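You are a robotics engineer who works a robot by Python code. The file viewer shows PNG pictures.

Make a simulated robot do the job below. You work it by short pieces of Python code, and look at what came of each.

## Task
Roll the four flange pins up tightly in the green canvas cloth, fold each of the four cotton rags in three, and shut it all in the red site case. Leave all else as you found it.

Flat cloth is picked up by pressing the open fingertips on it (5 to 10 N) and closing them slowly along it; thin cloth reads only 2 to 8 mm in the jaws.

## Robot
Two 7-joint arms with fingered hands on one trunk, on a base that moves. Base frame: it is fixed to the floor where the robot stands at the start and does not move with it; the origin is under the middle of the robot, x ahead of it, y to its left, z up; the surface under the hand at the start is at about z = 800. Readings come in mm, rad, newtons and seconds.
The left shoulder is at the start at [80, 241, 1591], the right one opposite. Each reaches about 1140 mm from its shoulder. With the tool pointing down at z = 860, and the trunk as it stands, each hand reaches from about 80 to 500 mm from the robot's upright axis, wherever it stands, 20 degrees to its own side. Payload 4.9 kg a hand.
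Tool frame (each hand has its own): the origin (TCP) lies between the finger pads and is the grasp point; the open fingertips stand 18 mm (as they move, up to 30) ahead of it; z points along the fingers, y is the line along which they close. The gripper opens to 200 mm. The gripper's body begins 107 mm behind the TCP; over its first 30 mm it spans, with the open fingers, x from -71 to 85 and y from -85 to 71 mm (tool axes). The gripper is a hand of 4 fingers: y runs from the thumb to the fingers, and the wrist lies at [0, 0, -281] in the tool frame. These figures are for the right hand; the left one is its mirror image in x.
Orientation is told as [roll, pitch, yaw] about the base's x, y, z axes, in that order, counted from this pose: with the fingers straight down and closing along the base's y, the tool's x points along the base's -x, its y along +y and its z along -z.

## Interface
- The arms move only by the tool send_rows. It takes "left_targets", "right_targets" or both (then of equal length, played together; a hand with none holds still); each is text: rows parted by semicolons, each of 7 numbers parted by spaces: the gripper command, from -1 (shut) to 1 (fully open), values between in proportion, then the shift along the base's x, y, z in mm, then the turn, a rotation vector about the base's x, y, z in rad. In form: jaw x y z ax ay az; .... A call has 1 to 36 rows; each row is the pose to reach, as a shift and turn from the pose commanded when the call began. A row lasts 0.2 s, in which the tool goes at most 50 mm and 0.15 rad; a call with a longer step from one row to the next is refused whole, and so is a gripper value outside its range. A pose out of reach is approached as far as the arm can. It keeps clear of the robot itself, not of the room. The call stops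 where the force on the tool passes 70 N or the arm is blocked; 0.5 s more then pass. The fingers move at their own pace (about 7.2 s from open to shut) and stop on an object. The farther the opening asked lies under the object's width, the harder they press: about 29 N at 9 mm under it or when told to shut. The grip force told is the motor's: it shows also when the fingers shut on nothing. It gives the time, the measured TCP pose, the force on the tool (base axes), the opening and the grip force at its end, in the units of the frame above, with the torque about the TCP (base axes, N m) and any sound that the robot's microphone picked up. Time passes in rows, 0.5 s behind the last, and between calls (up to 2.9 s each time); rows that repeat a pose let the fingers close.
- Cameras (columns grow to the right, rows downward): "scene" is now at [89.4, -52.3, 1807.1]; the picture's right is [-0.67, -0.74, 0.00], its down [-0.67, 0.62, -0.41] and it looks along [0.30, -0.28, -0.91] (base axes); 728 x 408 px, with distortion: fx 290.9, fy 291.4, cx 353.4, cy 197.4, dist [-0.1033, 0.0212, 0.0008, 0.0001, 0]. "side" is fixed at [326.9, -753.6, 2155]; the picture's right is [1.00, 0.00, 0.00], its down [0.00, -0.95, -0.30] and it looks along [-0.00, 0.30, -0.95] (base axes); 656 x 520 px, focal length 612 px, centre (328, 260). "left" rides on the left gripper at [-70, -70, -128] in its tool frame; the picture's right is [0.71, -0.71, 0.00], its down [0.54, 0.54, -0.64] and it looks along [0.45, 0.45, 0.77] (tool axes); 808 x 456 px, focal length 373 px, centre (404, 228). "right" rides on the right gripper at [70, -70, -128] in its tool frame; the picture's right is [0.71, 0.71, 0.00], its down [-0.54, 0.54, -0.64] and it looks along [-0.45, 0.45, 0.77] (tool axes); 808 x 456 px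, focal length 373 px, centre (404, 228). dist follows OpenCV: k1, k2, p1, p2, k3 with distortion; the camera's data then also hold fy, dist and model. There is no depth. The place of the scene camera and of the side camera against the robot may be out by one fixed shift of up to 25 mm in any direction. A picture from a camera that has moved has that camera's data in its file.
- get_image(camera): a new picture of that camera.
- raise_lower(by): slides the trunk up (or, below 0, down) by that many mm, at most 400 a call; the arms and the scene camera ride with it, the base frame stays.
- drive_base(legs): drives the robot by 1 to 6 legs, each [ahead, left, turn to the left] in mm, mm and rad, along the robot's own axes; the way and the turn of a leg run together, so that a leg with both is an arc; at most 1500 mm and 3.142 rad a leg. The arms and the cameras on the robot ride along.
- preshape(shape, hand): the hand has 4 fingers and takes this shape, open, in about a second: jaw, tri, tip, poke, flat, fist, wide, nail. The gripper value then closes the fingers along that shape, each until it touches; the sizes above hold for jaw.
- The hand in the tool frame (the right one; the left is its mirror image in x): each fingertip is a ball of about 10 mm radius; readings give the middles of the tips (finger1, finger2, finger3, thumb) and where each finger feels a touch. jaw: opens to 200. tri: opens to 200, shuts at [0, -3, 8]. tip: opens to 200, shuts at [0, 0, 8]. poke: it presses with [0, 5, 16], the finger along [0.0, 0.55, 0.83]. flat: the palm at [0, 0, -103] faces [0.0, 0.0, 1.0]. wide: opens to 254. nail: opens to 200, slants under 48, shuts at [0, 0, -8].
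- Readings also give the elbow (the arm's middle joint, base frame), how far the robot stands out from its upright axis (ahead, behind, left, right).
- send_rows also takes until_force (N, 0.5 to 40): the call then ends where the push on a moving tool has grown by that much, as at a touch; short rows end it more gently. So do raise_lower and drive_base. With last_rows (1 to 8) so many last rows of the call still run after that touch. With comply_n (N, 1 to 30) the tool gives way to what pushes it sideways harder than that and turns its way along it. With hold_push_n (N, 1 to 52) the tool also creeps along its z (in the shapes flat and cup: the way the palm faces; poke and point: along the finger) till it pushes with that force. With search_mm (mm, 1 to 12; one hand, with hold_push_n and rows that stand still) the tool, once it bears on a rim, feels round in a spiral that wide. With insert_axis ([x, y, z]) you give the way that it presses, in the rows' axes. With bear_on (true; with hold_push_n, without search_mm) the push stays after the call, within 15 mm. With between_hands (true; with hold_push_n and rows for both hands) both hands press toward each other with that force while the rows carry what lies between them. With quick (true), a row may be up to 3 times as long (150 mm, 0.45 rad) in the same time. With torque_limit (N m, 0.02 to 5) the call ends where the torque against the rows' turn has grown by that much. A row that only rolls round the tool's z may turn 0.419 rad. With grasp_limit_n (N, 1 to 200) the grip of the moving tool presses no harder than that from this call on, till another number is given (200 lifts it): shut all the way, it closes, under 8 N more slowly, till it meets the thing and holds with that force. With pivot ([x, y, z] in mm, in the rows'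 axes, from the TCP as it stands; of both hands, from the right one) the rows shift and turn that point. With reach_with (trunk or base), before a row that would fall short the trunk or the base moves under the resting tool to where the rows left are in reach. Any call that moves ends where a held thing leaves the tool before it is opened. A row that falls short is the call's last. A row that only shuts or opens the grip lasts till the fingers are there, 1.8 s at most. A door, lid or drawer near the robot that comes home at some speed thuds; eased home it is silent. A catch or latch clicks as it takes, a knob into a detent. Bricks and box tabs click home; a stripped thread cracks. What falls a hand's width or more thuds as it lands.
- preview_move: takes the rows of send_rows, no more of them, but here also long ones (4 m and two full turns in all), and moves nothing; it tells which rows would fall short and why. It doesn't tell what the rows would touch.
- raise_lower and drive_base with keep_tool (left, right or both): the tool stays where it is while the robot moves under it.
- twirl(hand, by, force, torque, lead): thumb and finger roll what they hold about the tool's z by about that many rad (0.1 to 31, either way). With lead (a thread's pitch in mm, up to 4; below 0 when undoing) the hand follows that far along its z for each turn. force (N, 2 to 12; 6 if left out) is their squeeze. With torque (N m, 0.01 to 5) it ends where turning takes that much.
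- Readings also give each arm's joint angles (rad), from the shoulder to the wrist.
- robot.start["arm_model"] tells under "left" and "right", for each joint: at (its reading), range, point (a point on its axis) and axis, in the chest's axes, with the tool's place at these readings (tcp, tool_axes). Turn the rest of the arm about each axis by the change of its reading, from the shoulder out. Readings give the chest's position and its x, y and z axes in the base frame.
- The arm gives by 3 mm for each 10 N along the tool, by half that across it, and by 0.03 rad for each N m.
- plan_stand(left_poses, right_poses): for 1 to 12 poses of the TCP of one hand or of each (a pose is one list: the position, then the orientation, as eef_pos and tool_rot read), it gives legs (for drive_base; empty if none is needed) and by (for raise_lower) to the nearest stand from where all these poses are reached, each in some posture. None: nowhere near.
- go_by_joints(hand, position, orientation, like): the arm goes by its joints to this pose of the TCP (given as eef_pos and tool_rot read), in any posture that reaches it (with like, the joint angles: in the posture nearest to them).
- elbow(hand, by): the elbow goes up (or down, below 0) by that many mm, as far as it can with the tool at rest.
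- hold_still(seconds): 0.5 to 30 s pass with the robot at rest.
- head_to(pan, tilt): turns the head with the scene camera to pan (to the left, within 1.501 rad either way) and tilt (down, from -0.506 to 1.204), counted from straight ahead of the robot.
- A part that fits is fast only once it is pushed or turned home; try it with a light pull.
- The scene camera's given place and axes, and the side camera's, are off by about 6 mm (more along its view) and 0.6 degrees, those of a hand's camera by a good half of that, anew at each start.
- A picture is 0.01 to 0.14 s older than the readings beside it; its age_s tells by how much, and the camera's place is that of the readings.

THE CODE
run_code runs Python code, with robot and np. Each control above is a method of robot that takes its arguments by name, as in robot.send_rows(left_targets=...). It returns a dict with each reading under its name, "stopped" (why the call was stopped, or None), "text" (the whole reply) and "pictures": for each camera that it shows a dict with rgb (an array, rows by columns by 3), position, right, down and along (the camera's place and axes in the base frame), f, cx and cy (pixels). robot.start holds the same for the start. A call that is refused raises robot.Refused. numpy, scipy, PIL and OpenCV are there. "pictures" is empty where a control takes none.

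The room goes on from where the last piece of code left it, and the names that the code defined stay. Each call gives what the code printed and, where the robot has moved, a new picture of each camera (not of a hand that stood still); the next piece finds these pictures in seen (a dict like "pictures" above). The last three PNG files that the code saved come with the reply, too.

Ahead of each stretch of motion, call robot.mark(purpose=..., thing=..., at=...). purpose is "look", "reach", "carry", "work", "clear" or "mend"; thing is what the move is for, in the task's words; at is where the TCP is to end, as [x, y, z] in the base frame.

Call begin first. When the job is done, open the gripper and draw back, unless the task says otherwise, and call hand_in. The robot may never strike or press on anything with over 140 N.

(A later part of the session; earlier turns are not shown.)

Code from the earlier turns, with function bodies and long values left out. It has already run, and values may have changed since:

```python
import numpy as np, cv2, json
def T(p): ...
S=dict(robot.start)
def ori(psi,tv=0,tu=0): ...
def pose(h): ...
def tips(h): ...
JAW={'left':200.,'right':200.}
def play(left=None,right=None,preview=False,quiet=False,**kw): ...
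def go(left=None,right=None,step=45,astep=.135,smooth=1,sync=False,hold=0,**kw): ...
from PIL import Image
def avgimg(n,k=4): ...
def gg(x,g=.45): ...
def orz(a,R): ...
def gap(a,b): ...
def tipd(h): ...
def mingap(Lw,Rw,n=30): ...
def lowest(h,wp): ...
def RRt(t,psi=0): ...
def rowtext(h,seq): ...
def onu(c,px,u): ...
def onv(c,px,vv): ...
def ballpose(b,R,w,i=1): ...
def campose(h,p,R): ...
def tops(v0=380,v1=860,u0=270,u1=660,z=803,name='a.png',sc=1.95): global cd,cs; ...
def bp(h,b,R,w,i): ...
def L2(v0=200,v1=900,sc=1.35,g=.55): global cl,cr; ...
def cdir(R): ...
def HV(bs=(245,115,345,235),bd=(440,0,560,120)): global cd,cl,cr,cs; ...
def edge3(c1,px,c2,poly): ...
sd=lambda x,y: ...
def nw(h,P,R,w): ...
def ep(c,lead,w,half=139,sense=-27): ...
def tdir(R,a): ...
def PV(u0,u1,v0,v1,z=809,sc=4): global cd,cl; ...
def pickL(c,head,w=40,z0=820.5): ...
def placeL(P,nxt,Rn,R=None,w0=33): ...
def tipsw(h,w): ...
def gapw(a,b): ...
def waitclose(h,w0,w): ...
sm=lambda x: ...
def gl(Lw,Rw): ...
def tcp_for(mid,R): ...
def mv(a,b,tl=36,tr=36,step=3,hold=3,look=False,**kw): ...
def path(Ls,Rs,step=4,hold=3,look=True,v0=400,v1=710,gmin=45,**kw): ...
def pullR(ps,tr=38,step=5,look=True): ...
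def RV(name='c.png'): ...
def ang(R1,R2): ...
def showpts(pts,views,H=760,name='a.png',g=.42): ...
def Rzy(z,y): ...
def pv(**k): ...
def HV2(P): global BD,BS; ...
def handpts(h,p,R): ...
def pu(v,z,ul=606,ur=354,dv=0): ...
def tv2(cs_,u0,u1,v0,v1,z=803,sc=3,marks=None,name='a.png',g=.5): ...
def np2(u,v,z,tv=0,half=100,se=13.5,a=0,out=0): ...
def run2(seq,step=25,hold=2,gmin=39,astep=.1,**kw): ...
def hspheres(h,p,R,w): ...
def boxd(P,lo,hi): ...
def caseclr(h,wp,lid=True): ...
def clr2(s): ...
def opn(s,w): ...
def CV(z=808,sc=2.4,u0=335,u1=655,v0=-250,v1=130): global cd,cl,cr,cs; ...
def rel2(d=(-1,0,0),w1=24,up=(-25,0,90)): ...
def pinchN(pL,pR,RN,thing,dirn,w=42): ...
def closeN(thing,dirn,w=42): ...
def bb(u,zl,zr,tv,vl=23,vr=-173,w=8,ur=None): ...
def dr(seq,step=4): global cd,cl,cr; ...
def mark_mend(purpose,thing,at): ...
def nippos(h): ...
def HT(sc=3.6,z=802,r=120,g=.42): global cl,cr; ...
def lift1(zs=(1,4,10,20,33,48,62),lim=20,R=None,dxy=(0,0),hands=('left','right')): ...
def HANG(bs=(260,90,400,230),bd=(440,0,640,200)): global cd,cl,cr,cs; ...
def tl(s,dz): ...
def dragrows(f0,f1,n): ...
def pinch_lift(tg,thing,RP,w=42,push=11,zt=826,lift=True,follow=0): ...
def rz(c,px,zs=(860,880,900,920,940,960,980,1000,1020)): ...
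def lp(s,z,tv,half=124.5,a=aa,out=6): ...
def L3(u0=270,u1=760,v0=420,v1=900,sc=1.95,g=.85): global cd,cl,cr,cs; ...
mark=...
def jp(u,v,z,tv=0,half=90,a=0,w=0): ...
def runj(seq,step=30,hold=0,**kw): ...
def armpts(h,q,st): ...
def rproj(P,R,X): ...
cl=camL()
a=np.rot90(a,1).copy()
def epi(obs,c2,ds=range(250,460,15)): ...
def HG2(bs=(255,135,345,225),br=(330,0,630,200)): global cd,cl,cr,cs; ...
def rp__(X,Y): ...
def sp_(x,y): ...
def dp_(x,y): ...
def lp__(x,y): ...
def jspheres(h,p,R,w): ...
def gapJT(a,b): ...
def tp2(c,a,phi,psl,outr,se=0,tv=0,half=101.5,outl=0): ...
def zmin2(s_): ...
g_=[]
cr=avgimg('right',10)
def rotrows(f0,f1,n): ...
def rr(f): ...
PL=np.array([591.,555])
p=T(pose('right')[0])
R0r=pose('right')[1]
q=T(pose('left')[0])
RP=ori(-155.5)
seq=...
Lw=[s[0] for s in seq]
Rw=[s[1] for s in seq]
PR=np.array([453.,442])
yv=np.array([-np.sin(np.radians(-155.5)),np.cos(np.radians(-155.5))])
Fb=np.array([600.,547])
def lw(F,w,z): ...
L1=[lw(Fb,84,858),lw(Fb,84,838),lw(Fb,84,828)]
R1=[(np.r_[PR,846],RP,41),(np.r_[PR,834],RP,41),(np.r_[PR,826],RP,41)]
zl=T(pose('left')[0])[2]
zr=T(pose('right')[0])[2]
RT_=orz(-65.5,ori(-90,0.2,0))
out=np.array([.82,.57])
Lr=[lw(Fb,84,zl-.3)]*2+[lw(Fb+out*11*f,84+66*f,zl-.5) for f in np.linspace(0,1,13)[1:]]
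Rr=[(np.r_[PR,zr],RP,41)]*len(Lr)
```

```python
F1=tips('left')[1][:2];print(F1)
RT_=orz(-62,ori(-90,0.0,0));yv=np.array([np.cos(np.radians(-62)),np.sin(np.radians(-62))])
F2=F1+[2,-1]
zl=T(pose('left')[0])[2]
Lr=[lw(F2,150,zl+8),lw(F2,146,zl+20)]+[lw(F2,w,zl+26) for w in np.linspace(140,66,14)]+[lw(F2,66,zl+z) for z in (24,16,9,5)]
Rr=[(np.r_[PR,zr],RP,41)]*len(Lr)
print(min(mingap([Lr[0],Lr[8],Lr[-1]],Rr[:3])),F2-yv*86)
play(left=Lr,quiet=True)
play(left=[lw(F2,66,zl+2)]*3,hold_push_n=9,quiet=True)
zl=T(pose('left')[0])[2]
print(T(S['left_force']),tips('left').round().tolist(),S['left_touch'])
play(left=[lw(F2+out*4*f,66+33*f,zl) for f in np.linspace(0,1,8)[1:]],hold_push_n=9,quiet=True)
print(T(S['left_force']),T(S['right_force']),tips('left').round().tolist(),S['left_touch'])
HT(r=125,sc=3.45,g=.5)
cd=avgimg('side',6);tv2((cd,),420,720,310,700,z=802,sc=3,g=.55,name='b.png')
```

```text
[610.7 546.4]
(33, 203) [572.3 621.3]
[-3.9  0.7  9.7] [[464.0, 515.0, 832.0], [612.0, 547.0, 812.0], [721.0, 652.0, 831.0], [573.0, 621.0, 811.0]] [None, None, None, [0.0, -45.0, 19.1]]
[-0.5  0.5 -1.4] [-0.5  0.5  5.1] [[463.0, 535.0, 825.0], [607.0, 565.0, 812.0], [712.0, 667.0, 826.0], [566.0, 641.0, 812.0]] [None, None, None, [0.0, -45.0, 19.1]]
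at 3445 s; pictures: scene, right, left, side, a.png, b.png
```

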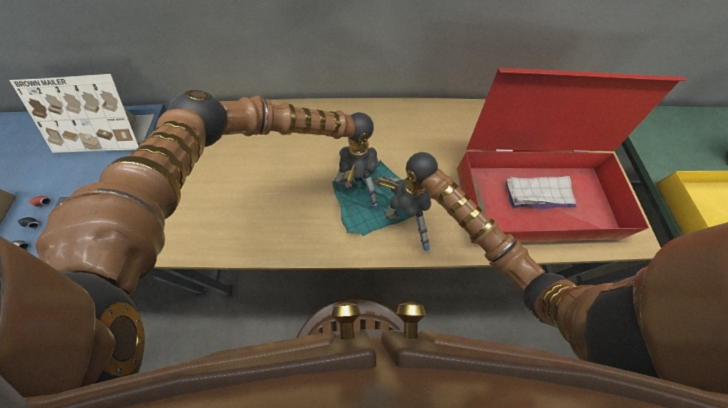

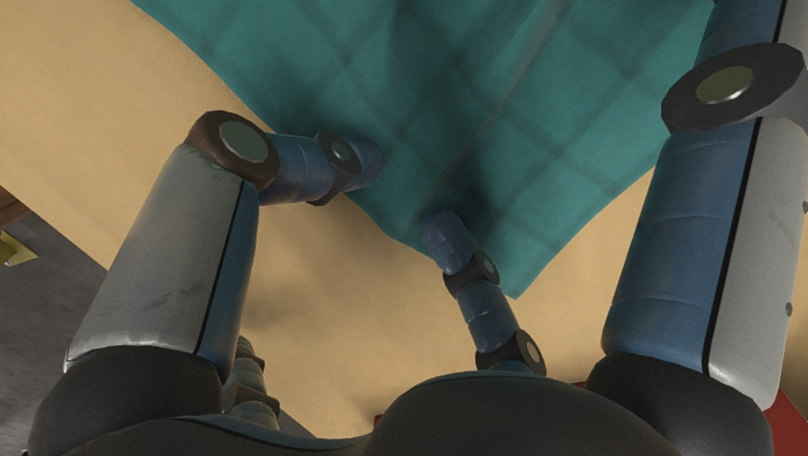

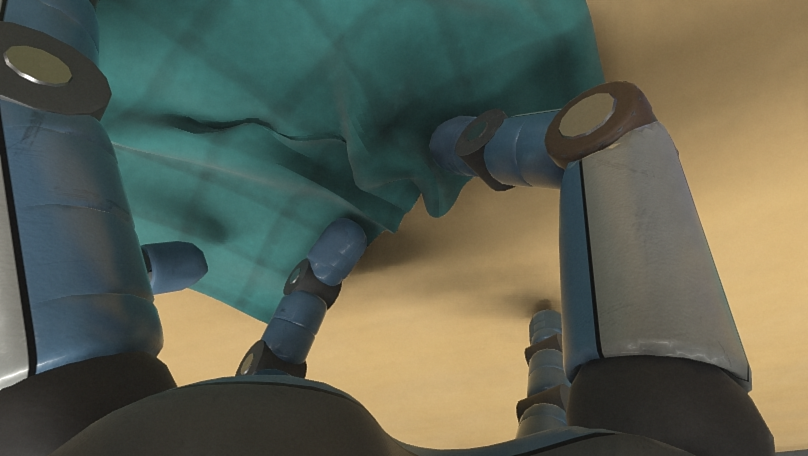

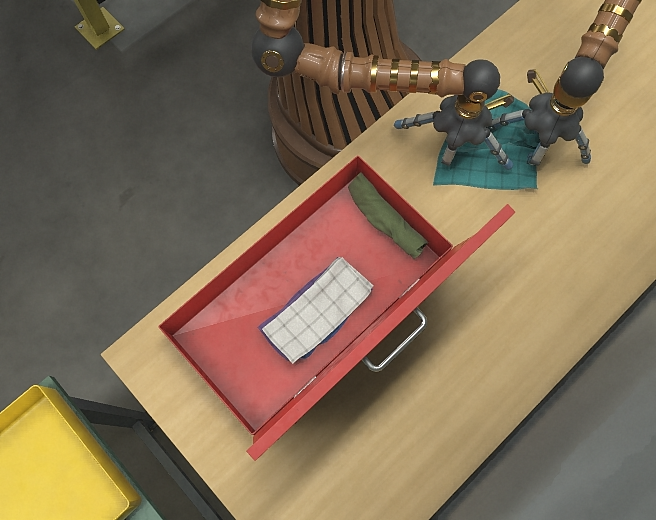

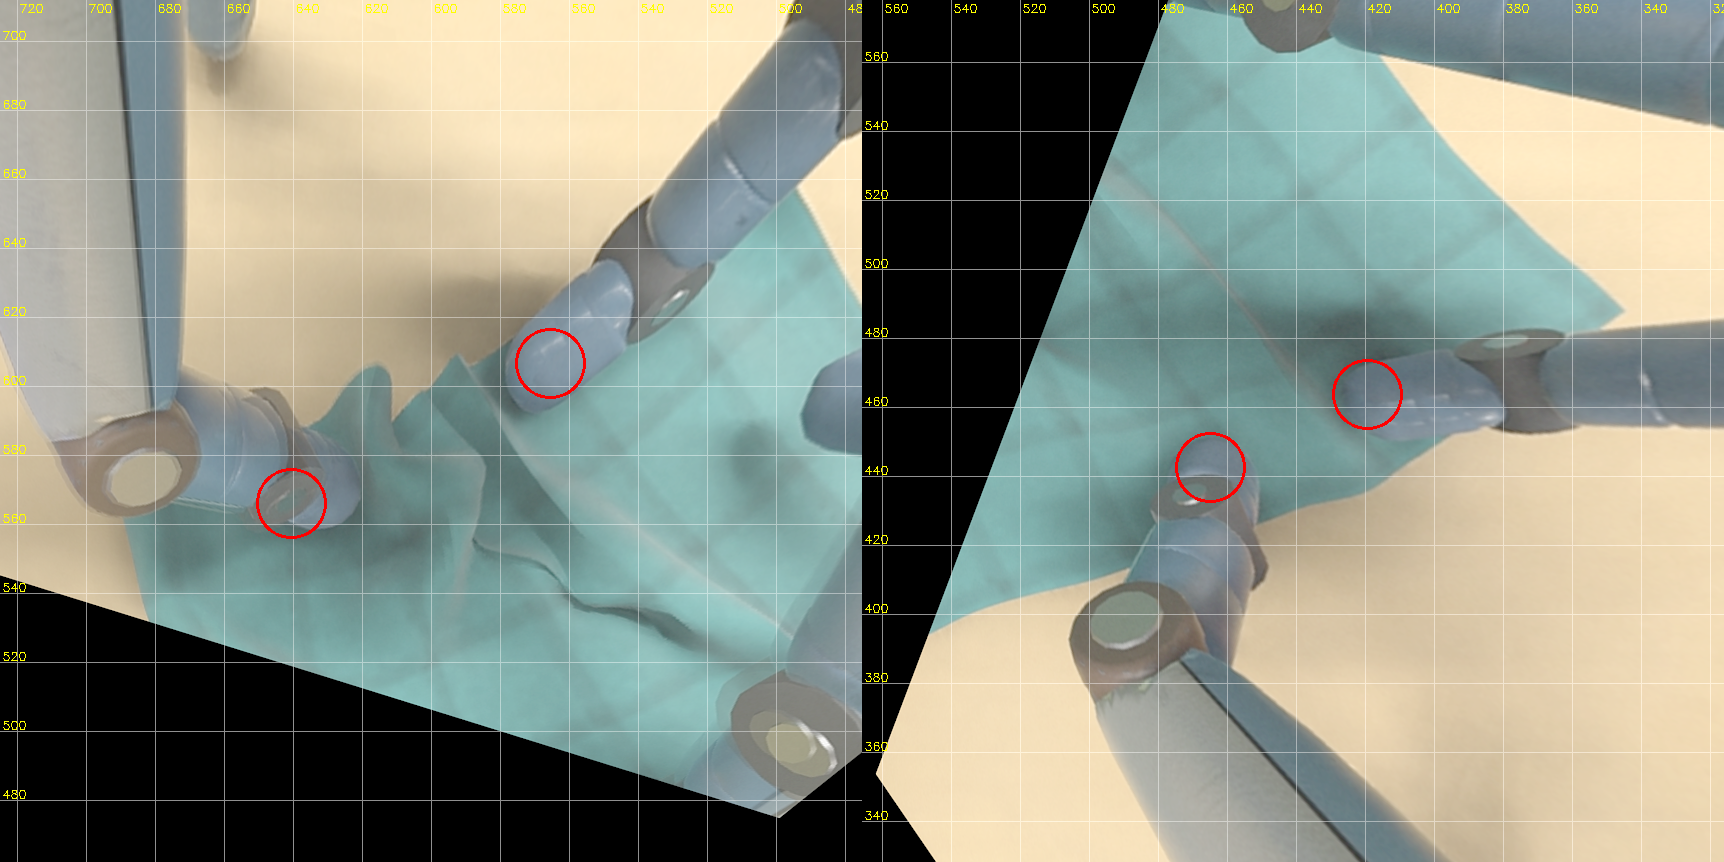

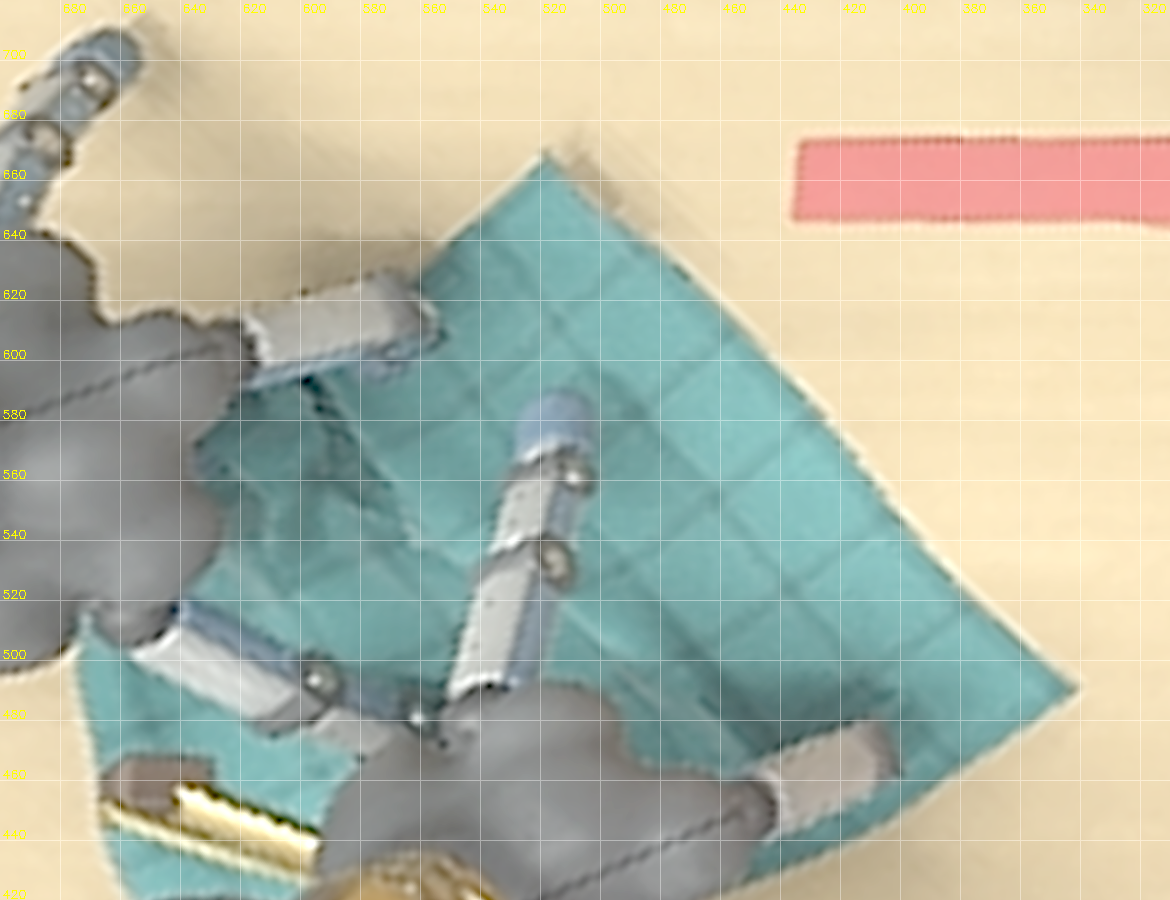

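```python
print({k:S[k] for k in S if k.startswith(('left_','right_'))})
print(JAW)
print(rowtext('left',[lw(F2+out*4*f,66+33*f,zl) for f in np.linspace(0,1,8)[1:]]))
```

```text
{'left_eef_pos': [840.3, -17.1, 816.2], 'left_tool_rot': [0.0, 0.0, 2.81], 'left_force': [0.0, 0.7, -1.4], 'left_wrist_torque': [0.14, 0.08, 0.16], 'left_width': 83.6, 'left_grasp_force': 16.6, 'left_shape': 'tip', 'left_fingertips': [[-141.0, -0.2, -9.2], [0.2, 40.1, 3.9], [141.1, -0.4, -9.3], [-0.6, -45.3, 4.5]], 'left_joint angles': [0.272, 1.173, -2.026, 1.323, 1.246, -1.059, 0.148], 'left_elbow': [966.0, 319.0, 1312.0], 'right_eef_pos': [632.3, -27.9, 818.0], 'right_tool_rot': [-0.002, 0.0, 2.751], 'right_force': [0.0, 0.7, 5.1], 'right_wrist_torque': [-0.01, 0.19, 0.26], 'right_width': 37.6, 'right_grasp_force': 0.7, 'right_shape': 'tip', 'right_fingertips': [[140.6, 0.1, -9.2], [0.3, 24.7, 6.1], [-141.7, 0.3, -8.9], [-0.1, -25.5, 6.9]], 'right_joint angles': [1.29, 0.482, -1.899, 1.841, 0.456, -1.66, 1.834], 'right_elbow': [221.0, 45.0, 1099.0], 'left_touch': [None, None, None, [0.0, -45.0, 19.1]], 'left_mean force': [-1.65, 2.84, 6.86], 'right_mean force': [1.15, -0.01, 3.82], 'right_touch': [None, None, None, [0.0, -26.4, 18.3]]}
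{'left': np.float64(99.0), 'right': 41}
-0.2929 -8.14 -13.40 3.10 0.0000 0.0000 0.0035; -0.2457 -6.82 -11.29 3.10 0.0000 0.0000 0.0035; -0.1986 -5.50 -9.18 3.10 0.0000 0.0000 0.0035; -0.1514 -4.18 -7.06 3.10 0.0000 0.0000 0.0035; -0.1043 -2.87 -4.95 3.10 0.0000 0.0000 0.0035; -0.0571 -1.55 -2.84 3.10 0.0000 0.0000 0.0035; -0.0100 -0.23 -0.73 3.10 0.0000 0.0000 0.0035
at 3445 s; pictures: none, as the robot has not moved
```

```python
p,R=pose('left');p=T(p)
r=play(left=[(p+[0,0,z],R,w) for z,w in ((4,80),(10,74),(20,68),(32,62),(42,56),(46,50),(46,45),(46,41),(46,41))],quiet=True)
print(r['text'])
HT(r=125,sc=3.45,g=.5)
Image.fromarray(np.hstack([gg(cl['rgb'],.5),gg(cr['rgb'],.5)])).save('b.png')
```

```text
time: 3447.6
left_eef_pos: [839.7, -17.7, 861.4]
left_tool_rot: [-0.002, -0.002, 2.81]
left_force: [0.2, 0.8, -1.5]
left_mean force: [0.26, 0.82, -1.5]
left_wrist_torque: [-0.02, 0.18, 0.18]
left_width: 40.3
left_grasp_force: 0.0
left_shape: tip
left_fingertips: [[-145.4, 0.2, -12.7], [-0.2, 30.0, 8.1], [143.7, -0.4, -10.5], [0.2, -29.3, 7.6]]
left_joint angles: [0.3, 1.237, -2.005, 1.424, 1.267, -1.114, 0.187]
left_elbow: [983.0, 322.0, 1338.0]
right_eef_pos: [632.3, -27.9, 818.1]
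right_tool_rot: [-0.004, 0.0, 2.751]
right_force: [0.9, 0.2, 4.0]
right_mean force: [0.8, 0.27, 4.1]
right_wrist_torque: [-0.01, 0.19, 0.24]
right_width: 37.6
right_grasp_force: 0.3
right_shape: tip
right_fingertips: [[140.6, 0.1, -9.2], [0.3, 24.7, 6.1], [-141.7, 0.3, -8.9], [-0.1, -25.5, 6.9]]
right_touch: [-, -, -, [-0.4, -26.6, 18.3]]
right_joint angles: [1.292, 0.482, -1.901, 1.845, 0.456, -1.663, 1.836]
right_elbow: [221.0, 45.0, 1099.0]
left joints allow a turn about the tool's z of: [3.142, -3.316]
trunk travel left (down, up): [-519.0, 321.0]
robot x, y, heading: [408.2, 450.9, -0.821]
stands out: [780.0, 300.0, 410.0, 510.0]
chest position: [412.8, 451.0, 1500.8]
chest axes: [[0.6819, -0.7314, -0.0039], [0.7314, 0.6819, 0.0005], [0.0023, -0.0032, 1.0]]
head pan, tilt: [0.0, 1.1]
at 3448 s; pictures: scene, left, side, a.png, b.png
```

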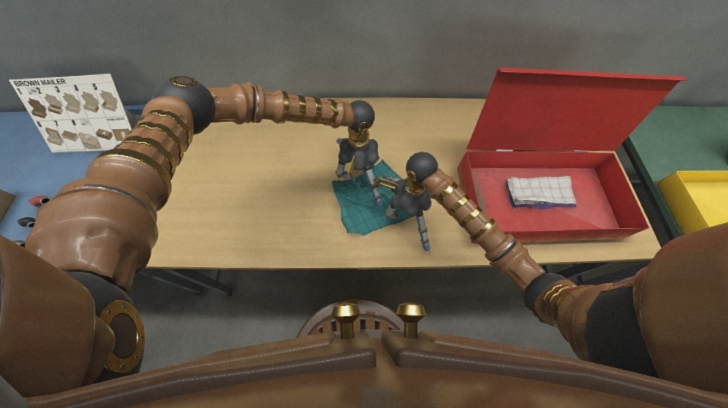

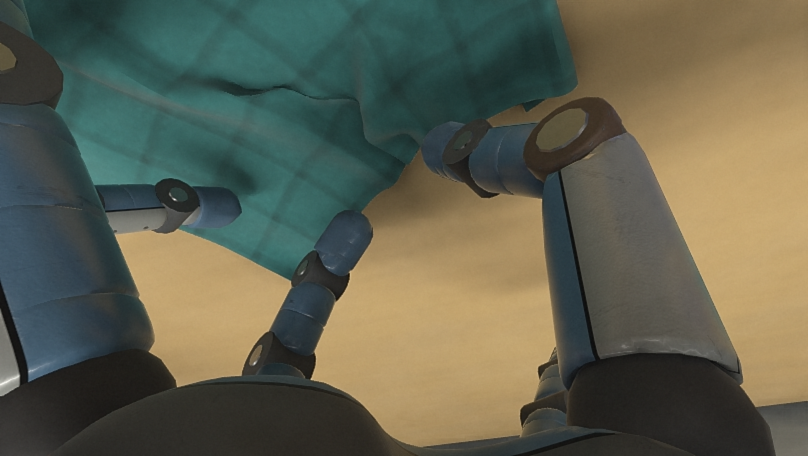

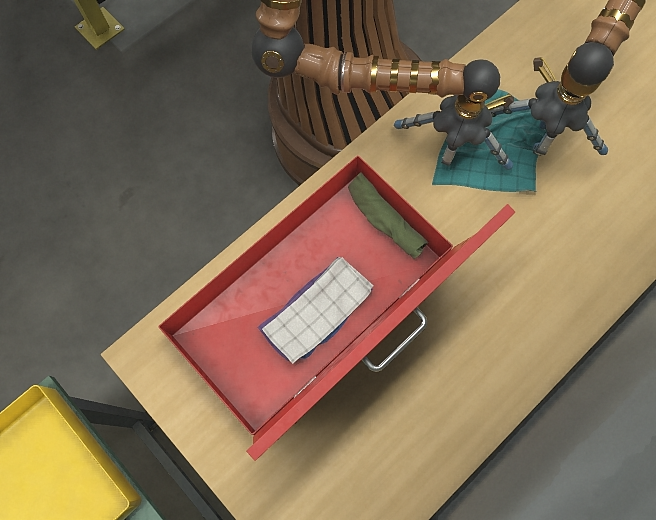

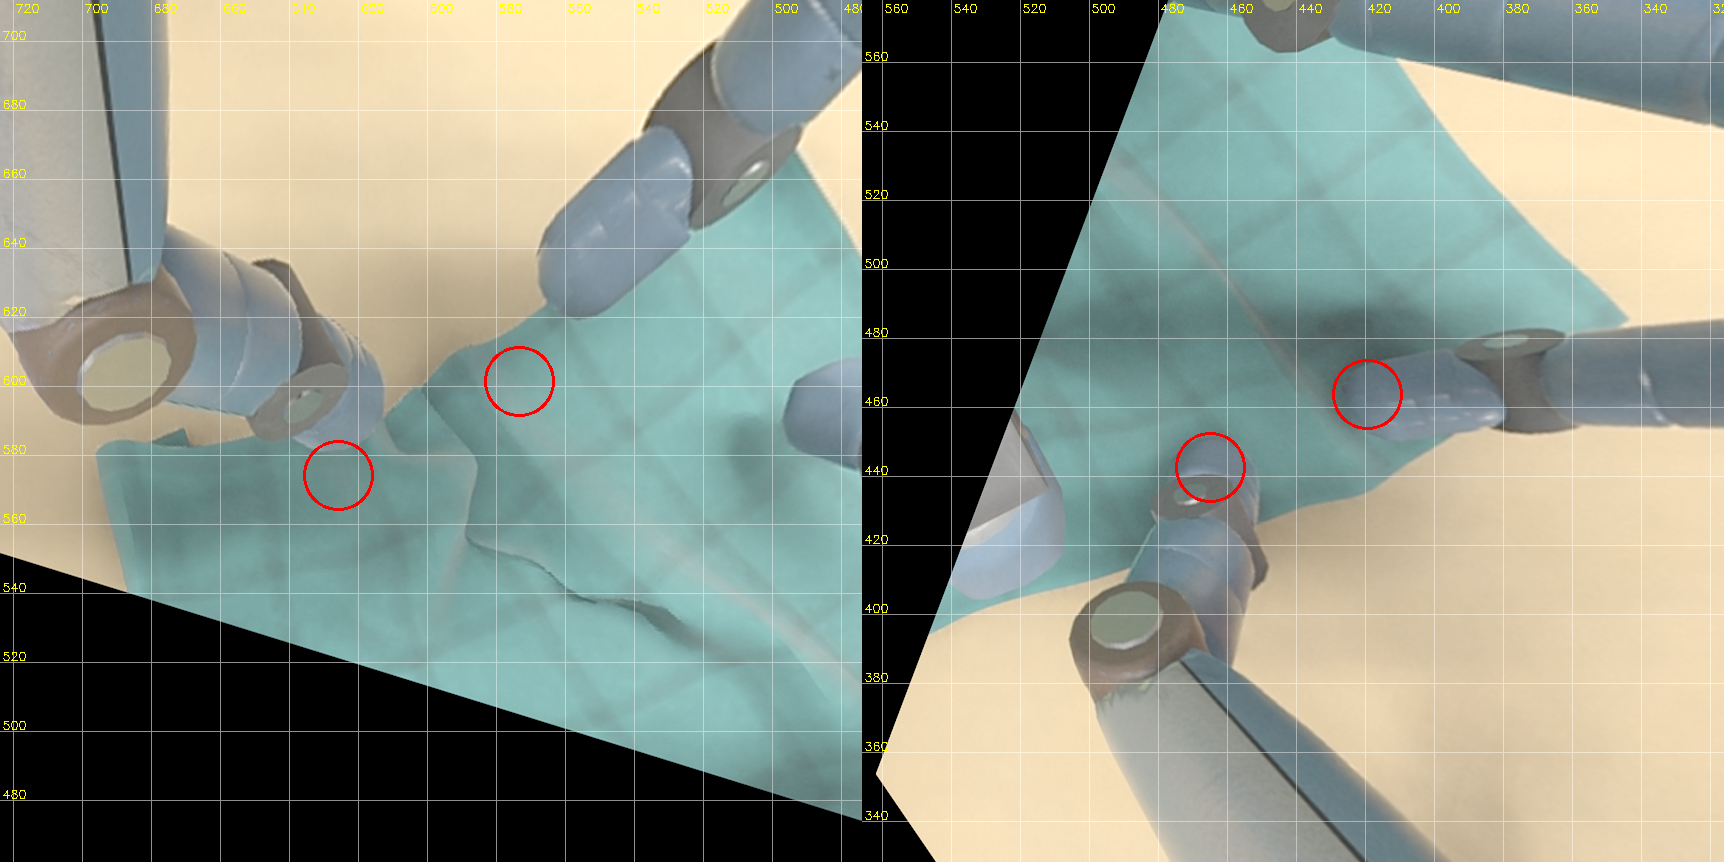

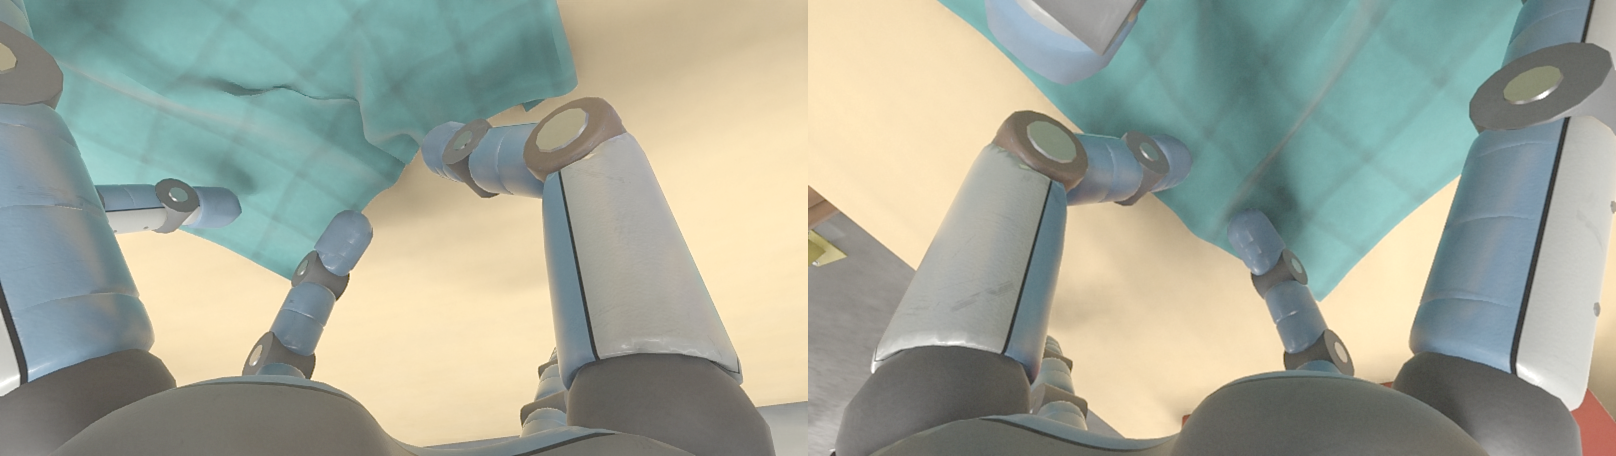

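```python
Fb=np.array([564.,622]);dd=np.array([-.42,.91])
mark('mend','teal cotton rag',[540,675,820])
go(left=[lw(Fb,34,845),lw(Fb,34,830),lw(Fb,34,825)],step=14,quiet=True)
r=play(left=[lw(Fb,34,823)]*3,hold_push_n=5,quiet=True);zl=T(pose('left')[0])[2]
print(zl,T(S['left_force']),S['left_touch'],tipd('left'))
r=play(left=[lw(Fb+dd*s,34,zl) for s in (4,10,17,24,30,32)]+[lw(Fb+dd*s,w,zl+z) for s,z,w in ((32,8,34),(26,22,37),(10,36,41),(-12,42,41),(-32,42,41),(-45,40,41))],quiet=True)
print(tipd('left'),tipd('right'),T(S['right_force']))
HT(r=125,sc=3.45,g=.5)
cd=avgimg('side',6);tv2((cd,),420,720,310,700,z=802,sc=3,g=.55,name='b.png')
```

```text
820.1 [-0.2  2.4  6.1] [None, None, None, [0.0, -45.0, 19.1]] 52.7
60.0 51.7 [0.6 1.2 4.1]
at 3454 s; pictures: scene, left, side, a.png, b.png
```

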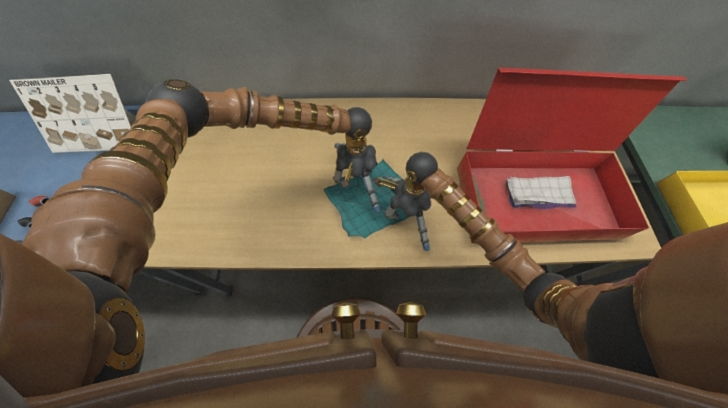

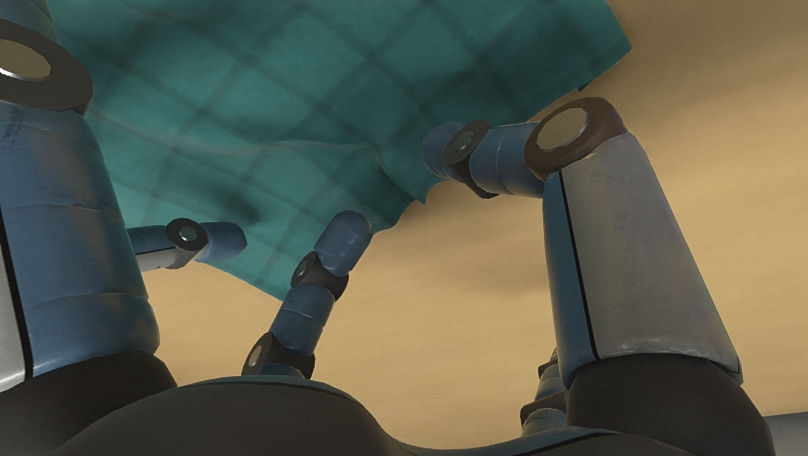

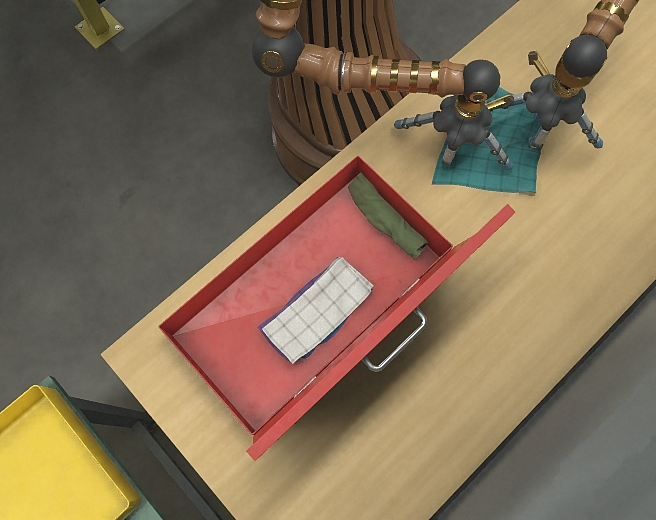

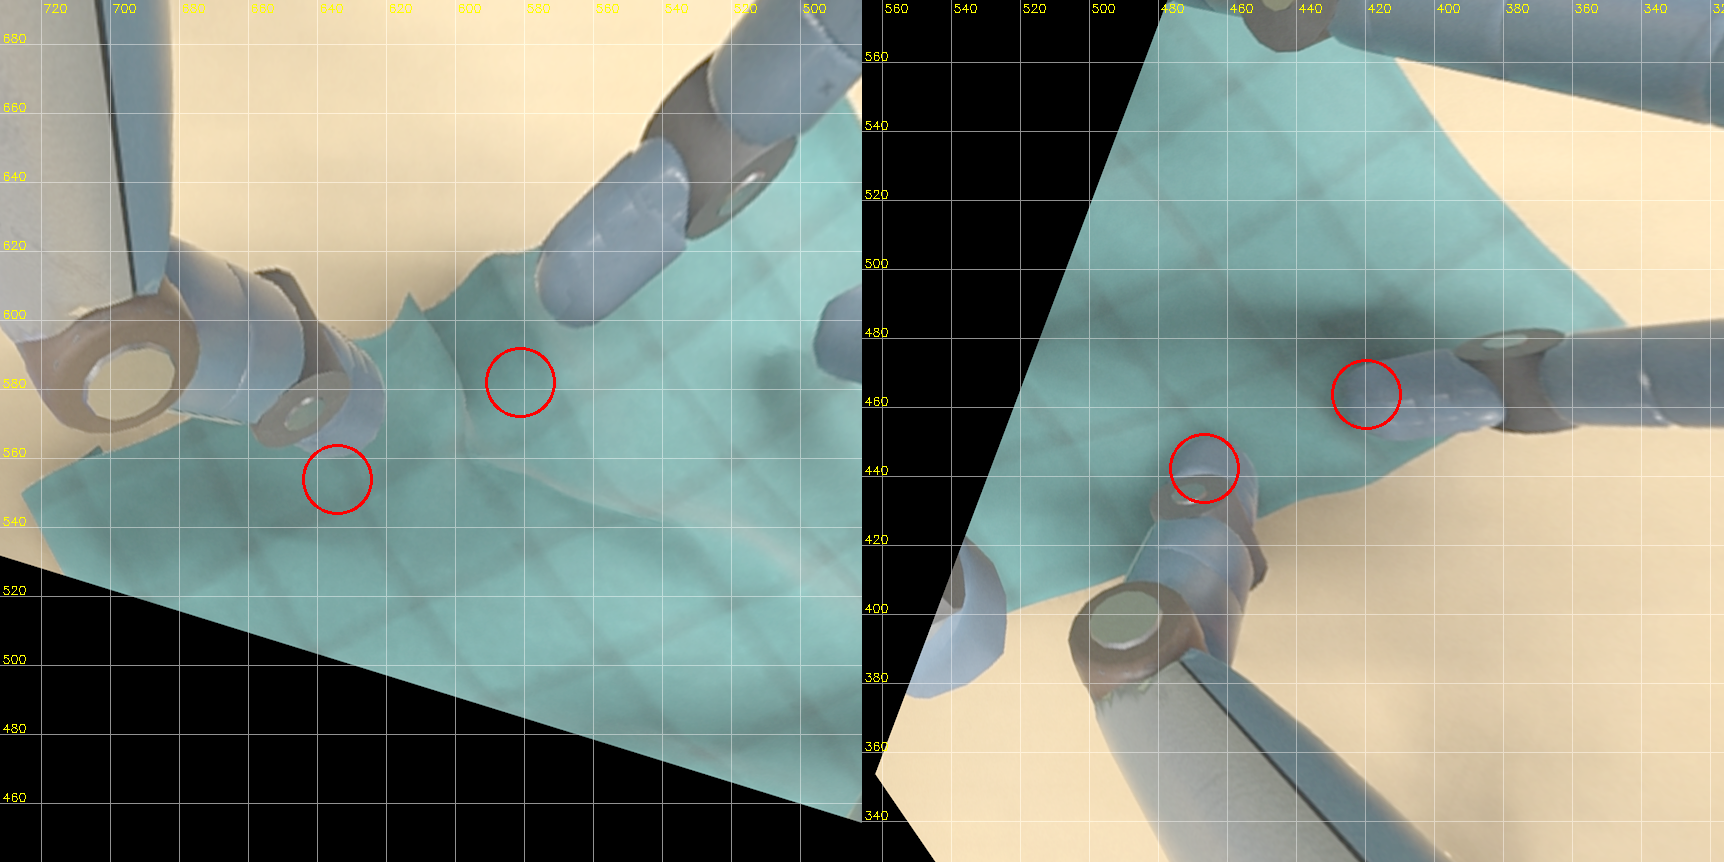

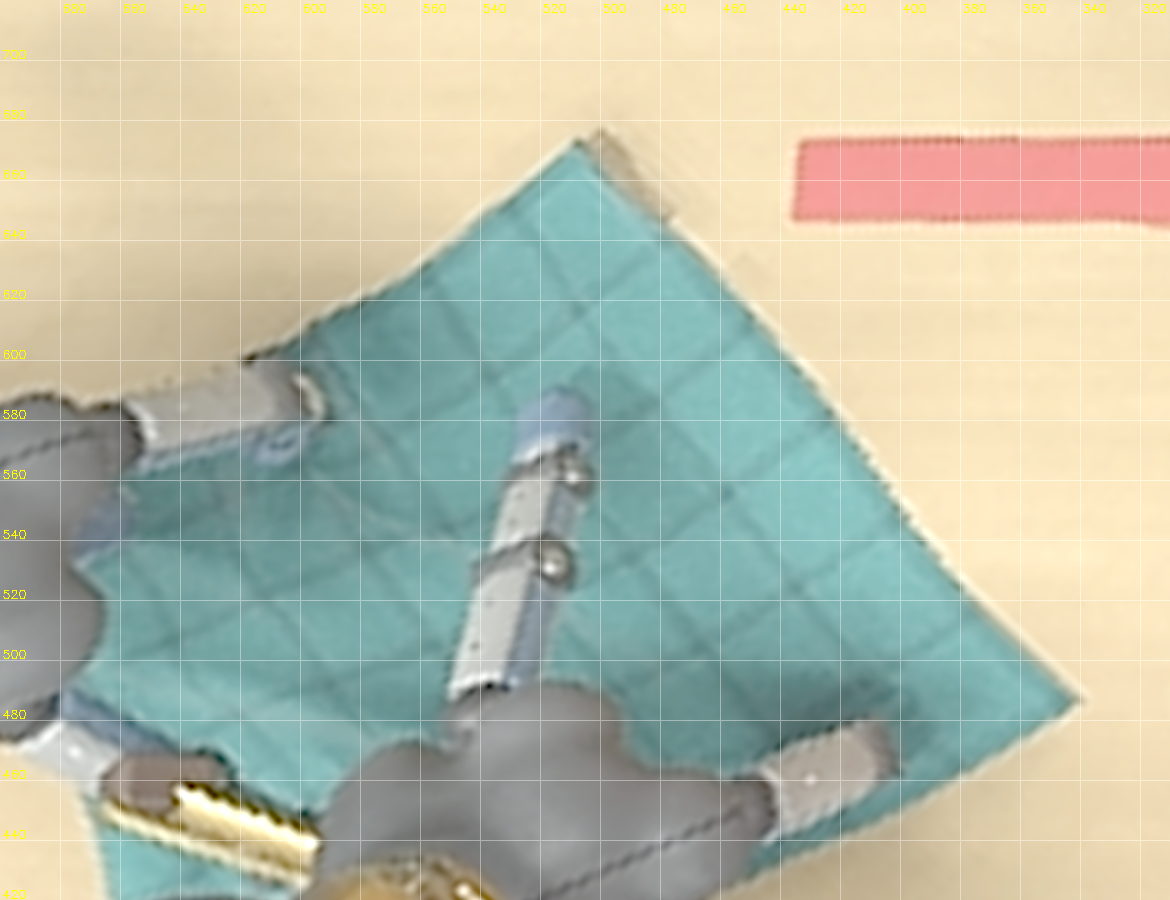

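```python
PL=np.array([598.,574.5]);RPL=ori(-153.5);RPR=ori(-155.5)
g_=min(mingap([(np.r_[PL,850.],RPL,41),(np.r_[PL,819.],RPL,41)],[(np.r_[PR,819.],RPR,41)]*2));print(g_);assert g_[0]>=39
mark('reach','teal cotton rag',[*PL,820])
go(left=[((*PL,850),RPL,41),((*PL,834),RPL,41),((*PL,826),RPL,41)],step=14,quiet=True)
zr=T(pose('right')[0])[2]
play(left=[(np.r_[PL,822.],RPL,41)]*4,right=[(np.r_[PR,zr],RPR,38)]*4,hold_push_n=11,quiet=True)
print({h:(T(S[h+'_eef_pos'])[2].round(1),T(S[h+'_force'])[2].round(1),tipd(h)) for h in ('left','right')})
mark('work','teal cotton rag',[*PL,819])
a={h:[(T(pose(h)[0]),pose(h)[1],0)]*12 for h in ('left','right')}
r=play(**a,hold_push_n=11,grasp_limit_n=7,quiet=True)
print([tipd(h) for h in a])
if any(tipd(h)>=24 for h in a):
    b={h:[(T(pose(h)[0])+[0,0,z],R_,0) for z in (0,0.5,1.5,2.5,3)] for h,R_ in (('left',RPL),('right',RPR))}
    play(**b,grasp_limit_n=16,quiet=True);print([tipd(h) for h in a])
if all(17.4<tipd(h)<26 for h in a):
    mark('carry','teal cotton rag',[*PL,881])
    b={h:[(T(pose(h)[0])+[0,0,z],R_,0) for z in (1,4,10,20,33,48,62)] for h,R_ in (('left',RPL),('right',RPR))}
    play(**b,grasp_limit_n=20,quiet=True);print('lifted',[tipd(h) for h in a])
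L3(u0=290,u1=760,v0=310,v1=780,sc=2.0,g=.6)
```

```text
(19, 199)
Traceback (most recent call last):
  File "code796", line 2, in <module>
    g_=min(mingap([(np.r_[PL,850.],RPL,41),(np.r_[PL,819.],RPL,41)],[(np.r_[PR,819.],RPR,41)]*2));print(g_);assert g_[0]>=39
                                                                                                                   ^^^^^^^^^
AssertionError
at 3454 s; pictures: none, as the robot has not moved
```

```python
for pl_ in (-147,-149,-151,-153,-155):
    print(pl_,[int(gap((np.r_[PL,819.],ori(pl_),41),(np.r_[PR,819.],ori(pr_),41))) for pr_ in (-147,-149,-151,-153,-155.5)])
print(mingap([(np.r_[PL,850.],RPL,41),(np.r_[PL,819.],RPL,41)],[(np.r_[PR,819.],RPR,41)]*2,16))
print(T(pose('left')[0]),tips('left').round().tolist(),tips('right').round().tolist())
```

```text
-147 [32, 35, 39, 42, 42]
-149 [36, 39, 42, 43, 41]
-151 [39, 42, 45, 43, 41]
-153 [42, 46, 45, 43, 41]
-155 [46, 47, 45, 43, 40]
[(29, 203), (26, 203), (23, 201), (20, 200), (19, 199), (20, 199), (21, 198), (24, 198), (27, 197), (31, 197), (35, 196), (40, 196), (40, 195), (41, 195), (40, 195), (41, 195)]
[568.4 607.5 857.3] [[439.0, 539.0, 869.0], [582.0, 581.0, 849.0], [695.0, 675.0, 868.0], [554.0, 634.0, 849.0]] [[581.0, 500.0, 827.0], [464.0, 420.0, 812.0], [324.0, 383.0, 827.0], [442.0, 467.0, 811.0]]
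at 3454 s; pictures: none, as the robot has not moved
```

```python
RPL=ori(-153.5);RPR=ori(-153)
Lw=[((590,624,855),RPL,41),((617,594,845),RPL,41),((602,578,834),RPL,41),((*PL,826),RPL,41)]
pr0=(T(pose('right')[0]),pose('right')[1],41)
g_=mingap(Lw,[pr0]*4,24);print([x[0] for x in g_]);assert min(g_[2:])[0]>=30 and min(g_[8:])[0]>=39
mark('reach','teal cotton rag',[*PL,820])
go(left=Lw,step=14,quiet=True)
zr=T(pose('right')[0])[2]
play(left=[(np.r_[PL,822.],RPL,41)]*4,right=[(np.r_[PR,zr],RPR,38)]*4,hold_push_n=11,quiet=True)
print({h:(T(S[h+'_eef_pos'])[2].round(1),T(S[h+'_force'])[2].round(1),tipd(h)) for h in ('left','right')})
mark('work','teal cotton rag',[*PL,819])
a={h:[(T(pose(h)[0]),pose(h)[1],0)]*12 for h in ('left','right')}
r=play(**a,hold_push_n=11,grasp_limit_n=7,quiet=True)
print([tipd(h) for h in a])
if any(tipd(h)>=24 for h in a):
    b={h:[(T(pose(h)[0])+[0,0,z],R_,0) for z in (0,0.5,1.5,2.5,3)] for h,R_ in (('left',RPL),('right',RPR))}
    play(**b,grasp_limit_n=16,quiet=True);print([tipd(h) for h in a])
if all(17.4<tipd(h)<26 for h in a):
    mark('carry','teal cotton rag',[*PL,881])
    b={h:[(T(pose(h)[0])+[0,0,z],R_,0) for z in (1,4,10,20,33,48,62)] for h,R_ in (('left',RPL),('right',RPR))}
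    play(**b,grasp_limit_n=20,quiet=True);print('lifted',[tipd(h) for h in a])
L3(u0=290,u1=760,v0=310,v1=780,sc=2.0,g=.6)
```

```text
[30, 32, 35, 38, 41, 45, 45, 44, 42, 41, 40, 40, 41, 41, 43, 44, 45, 43, 42, 42, 42, 43, 41, 40]
{'left': (np.float64(819.3), np.float64(12.2), 58.3), 'right': (np.float64(818.2), np.float64(13.9), 52.2)}
[20.1, 18.8]
lifted [18.9, 18.1]
at 3464 s; pictures: scene, right, left, side, a.png, b.png
```

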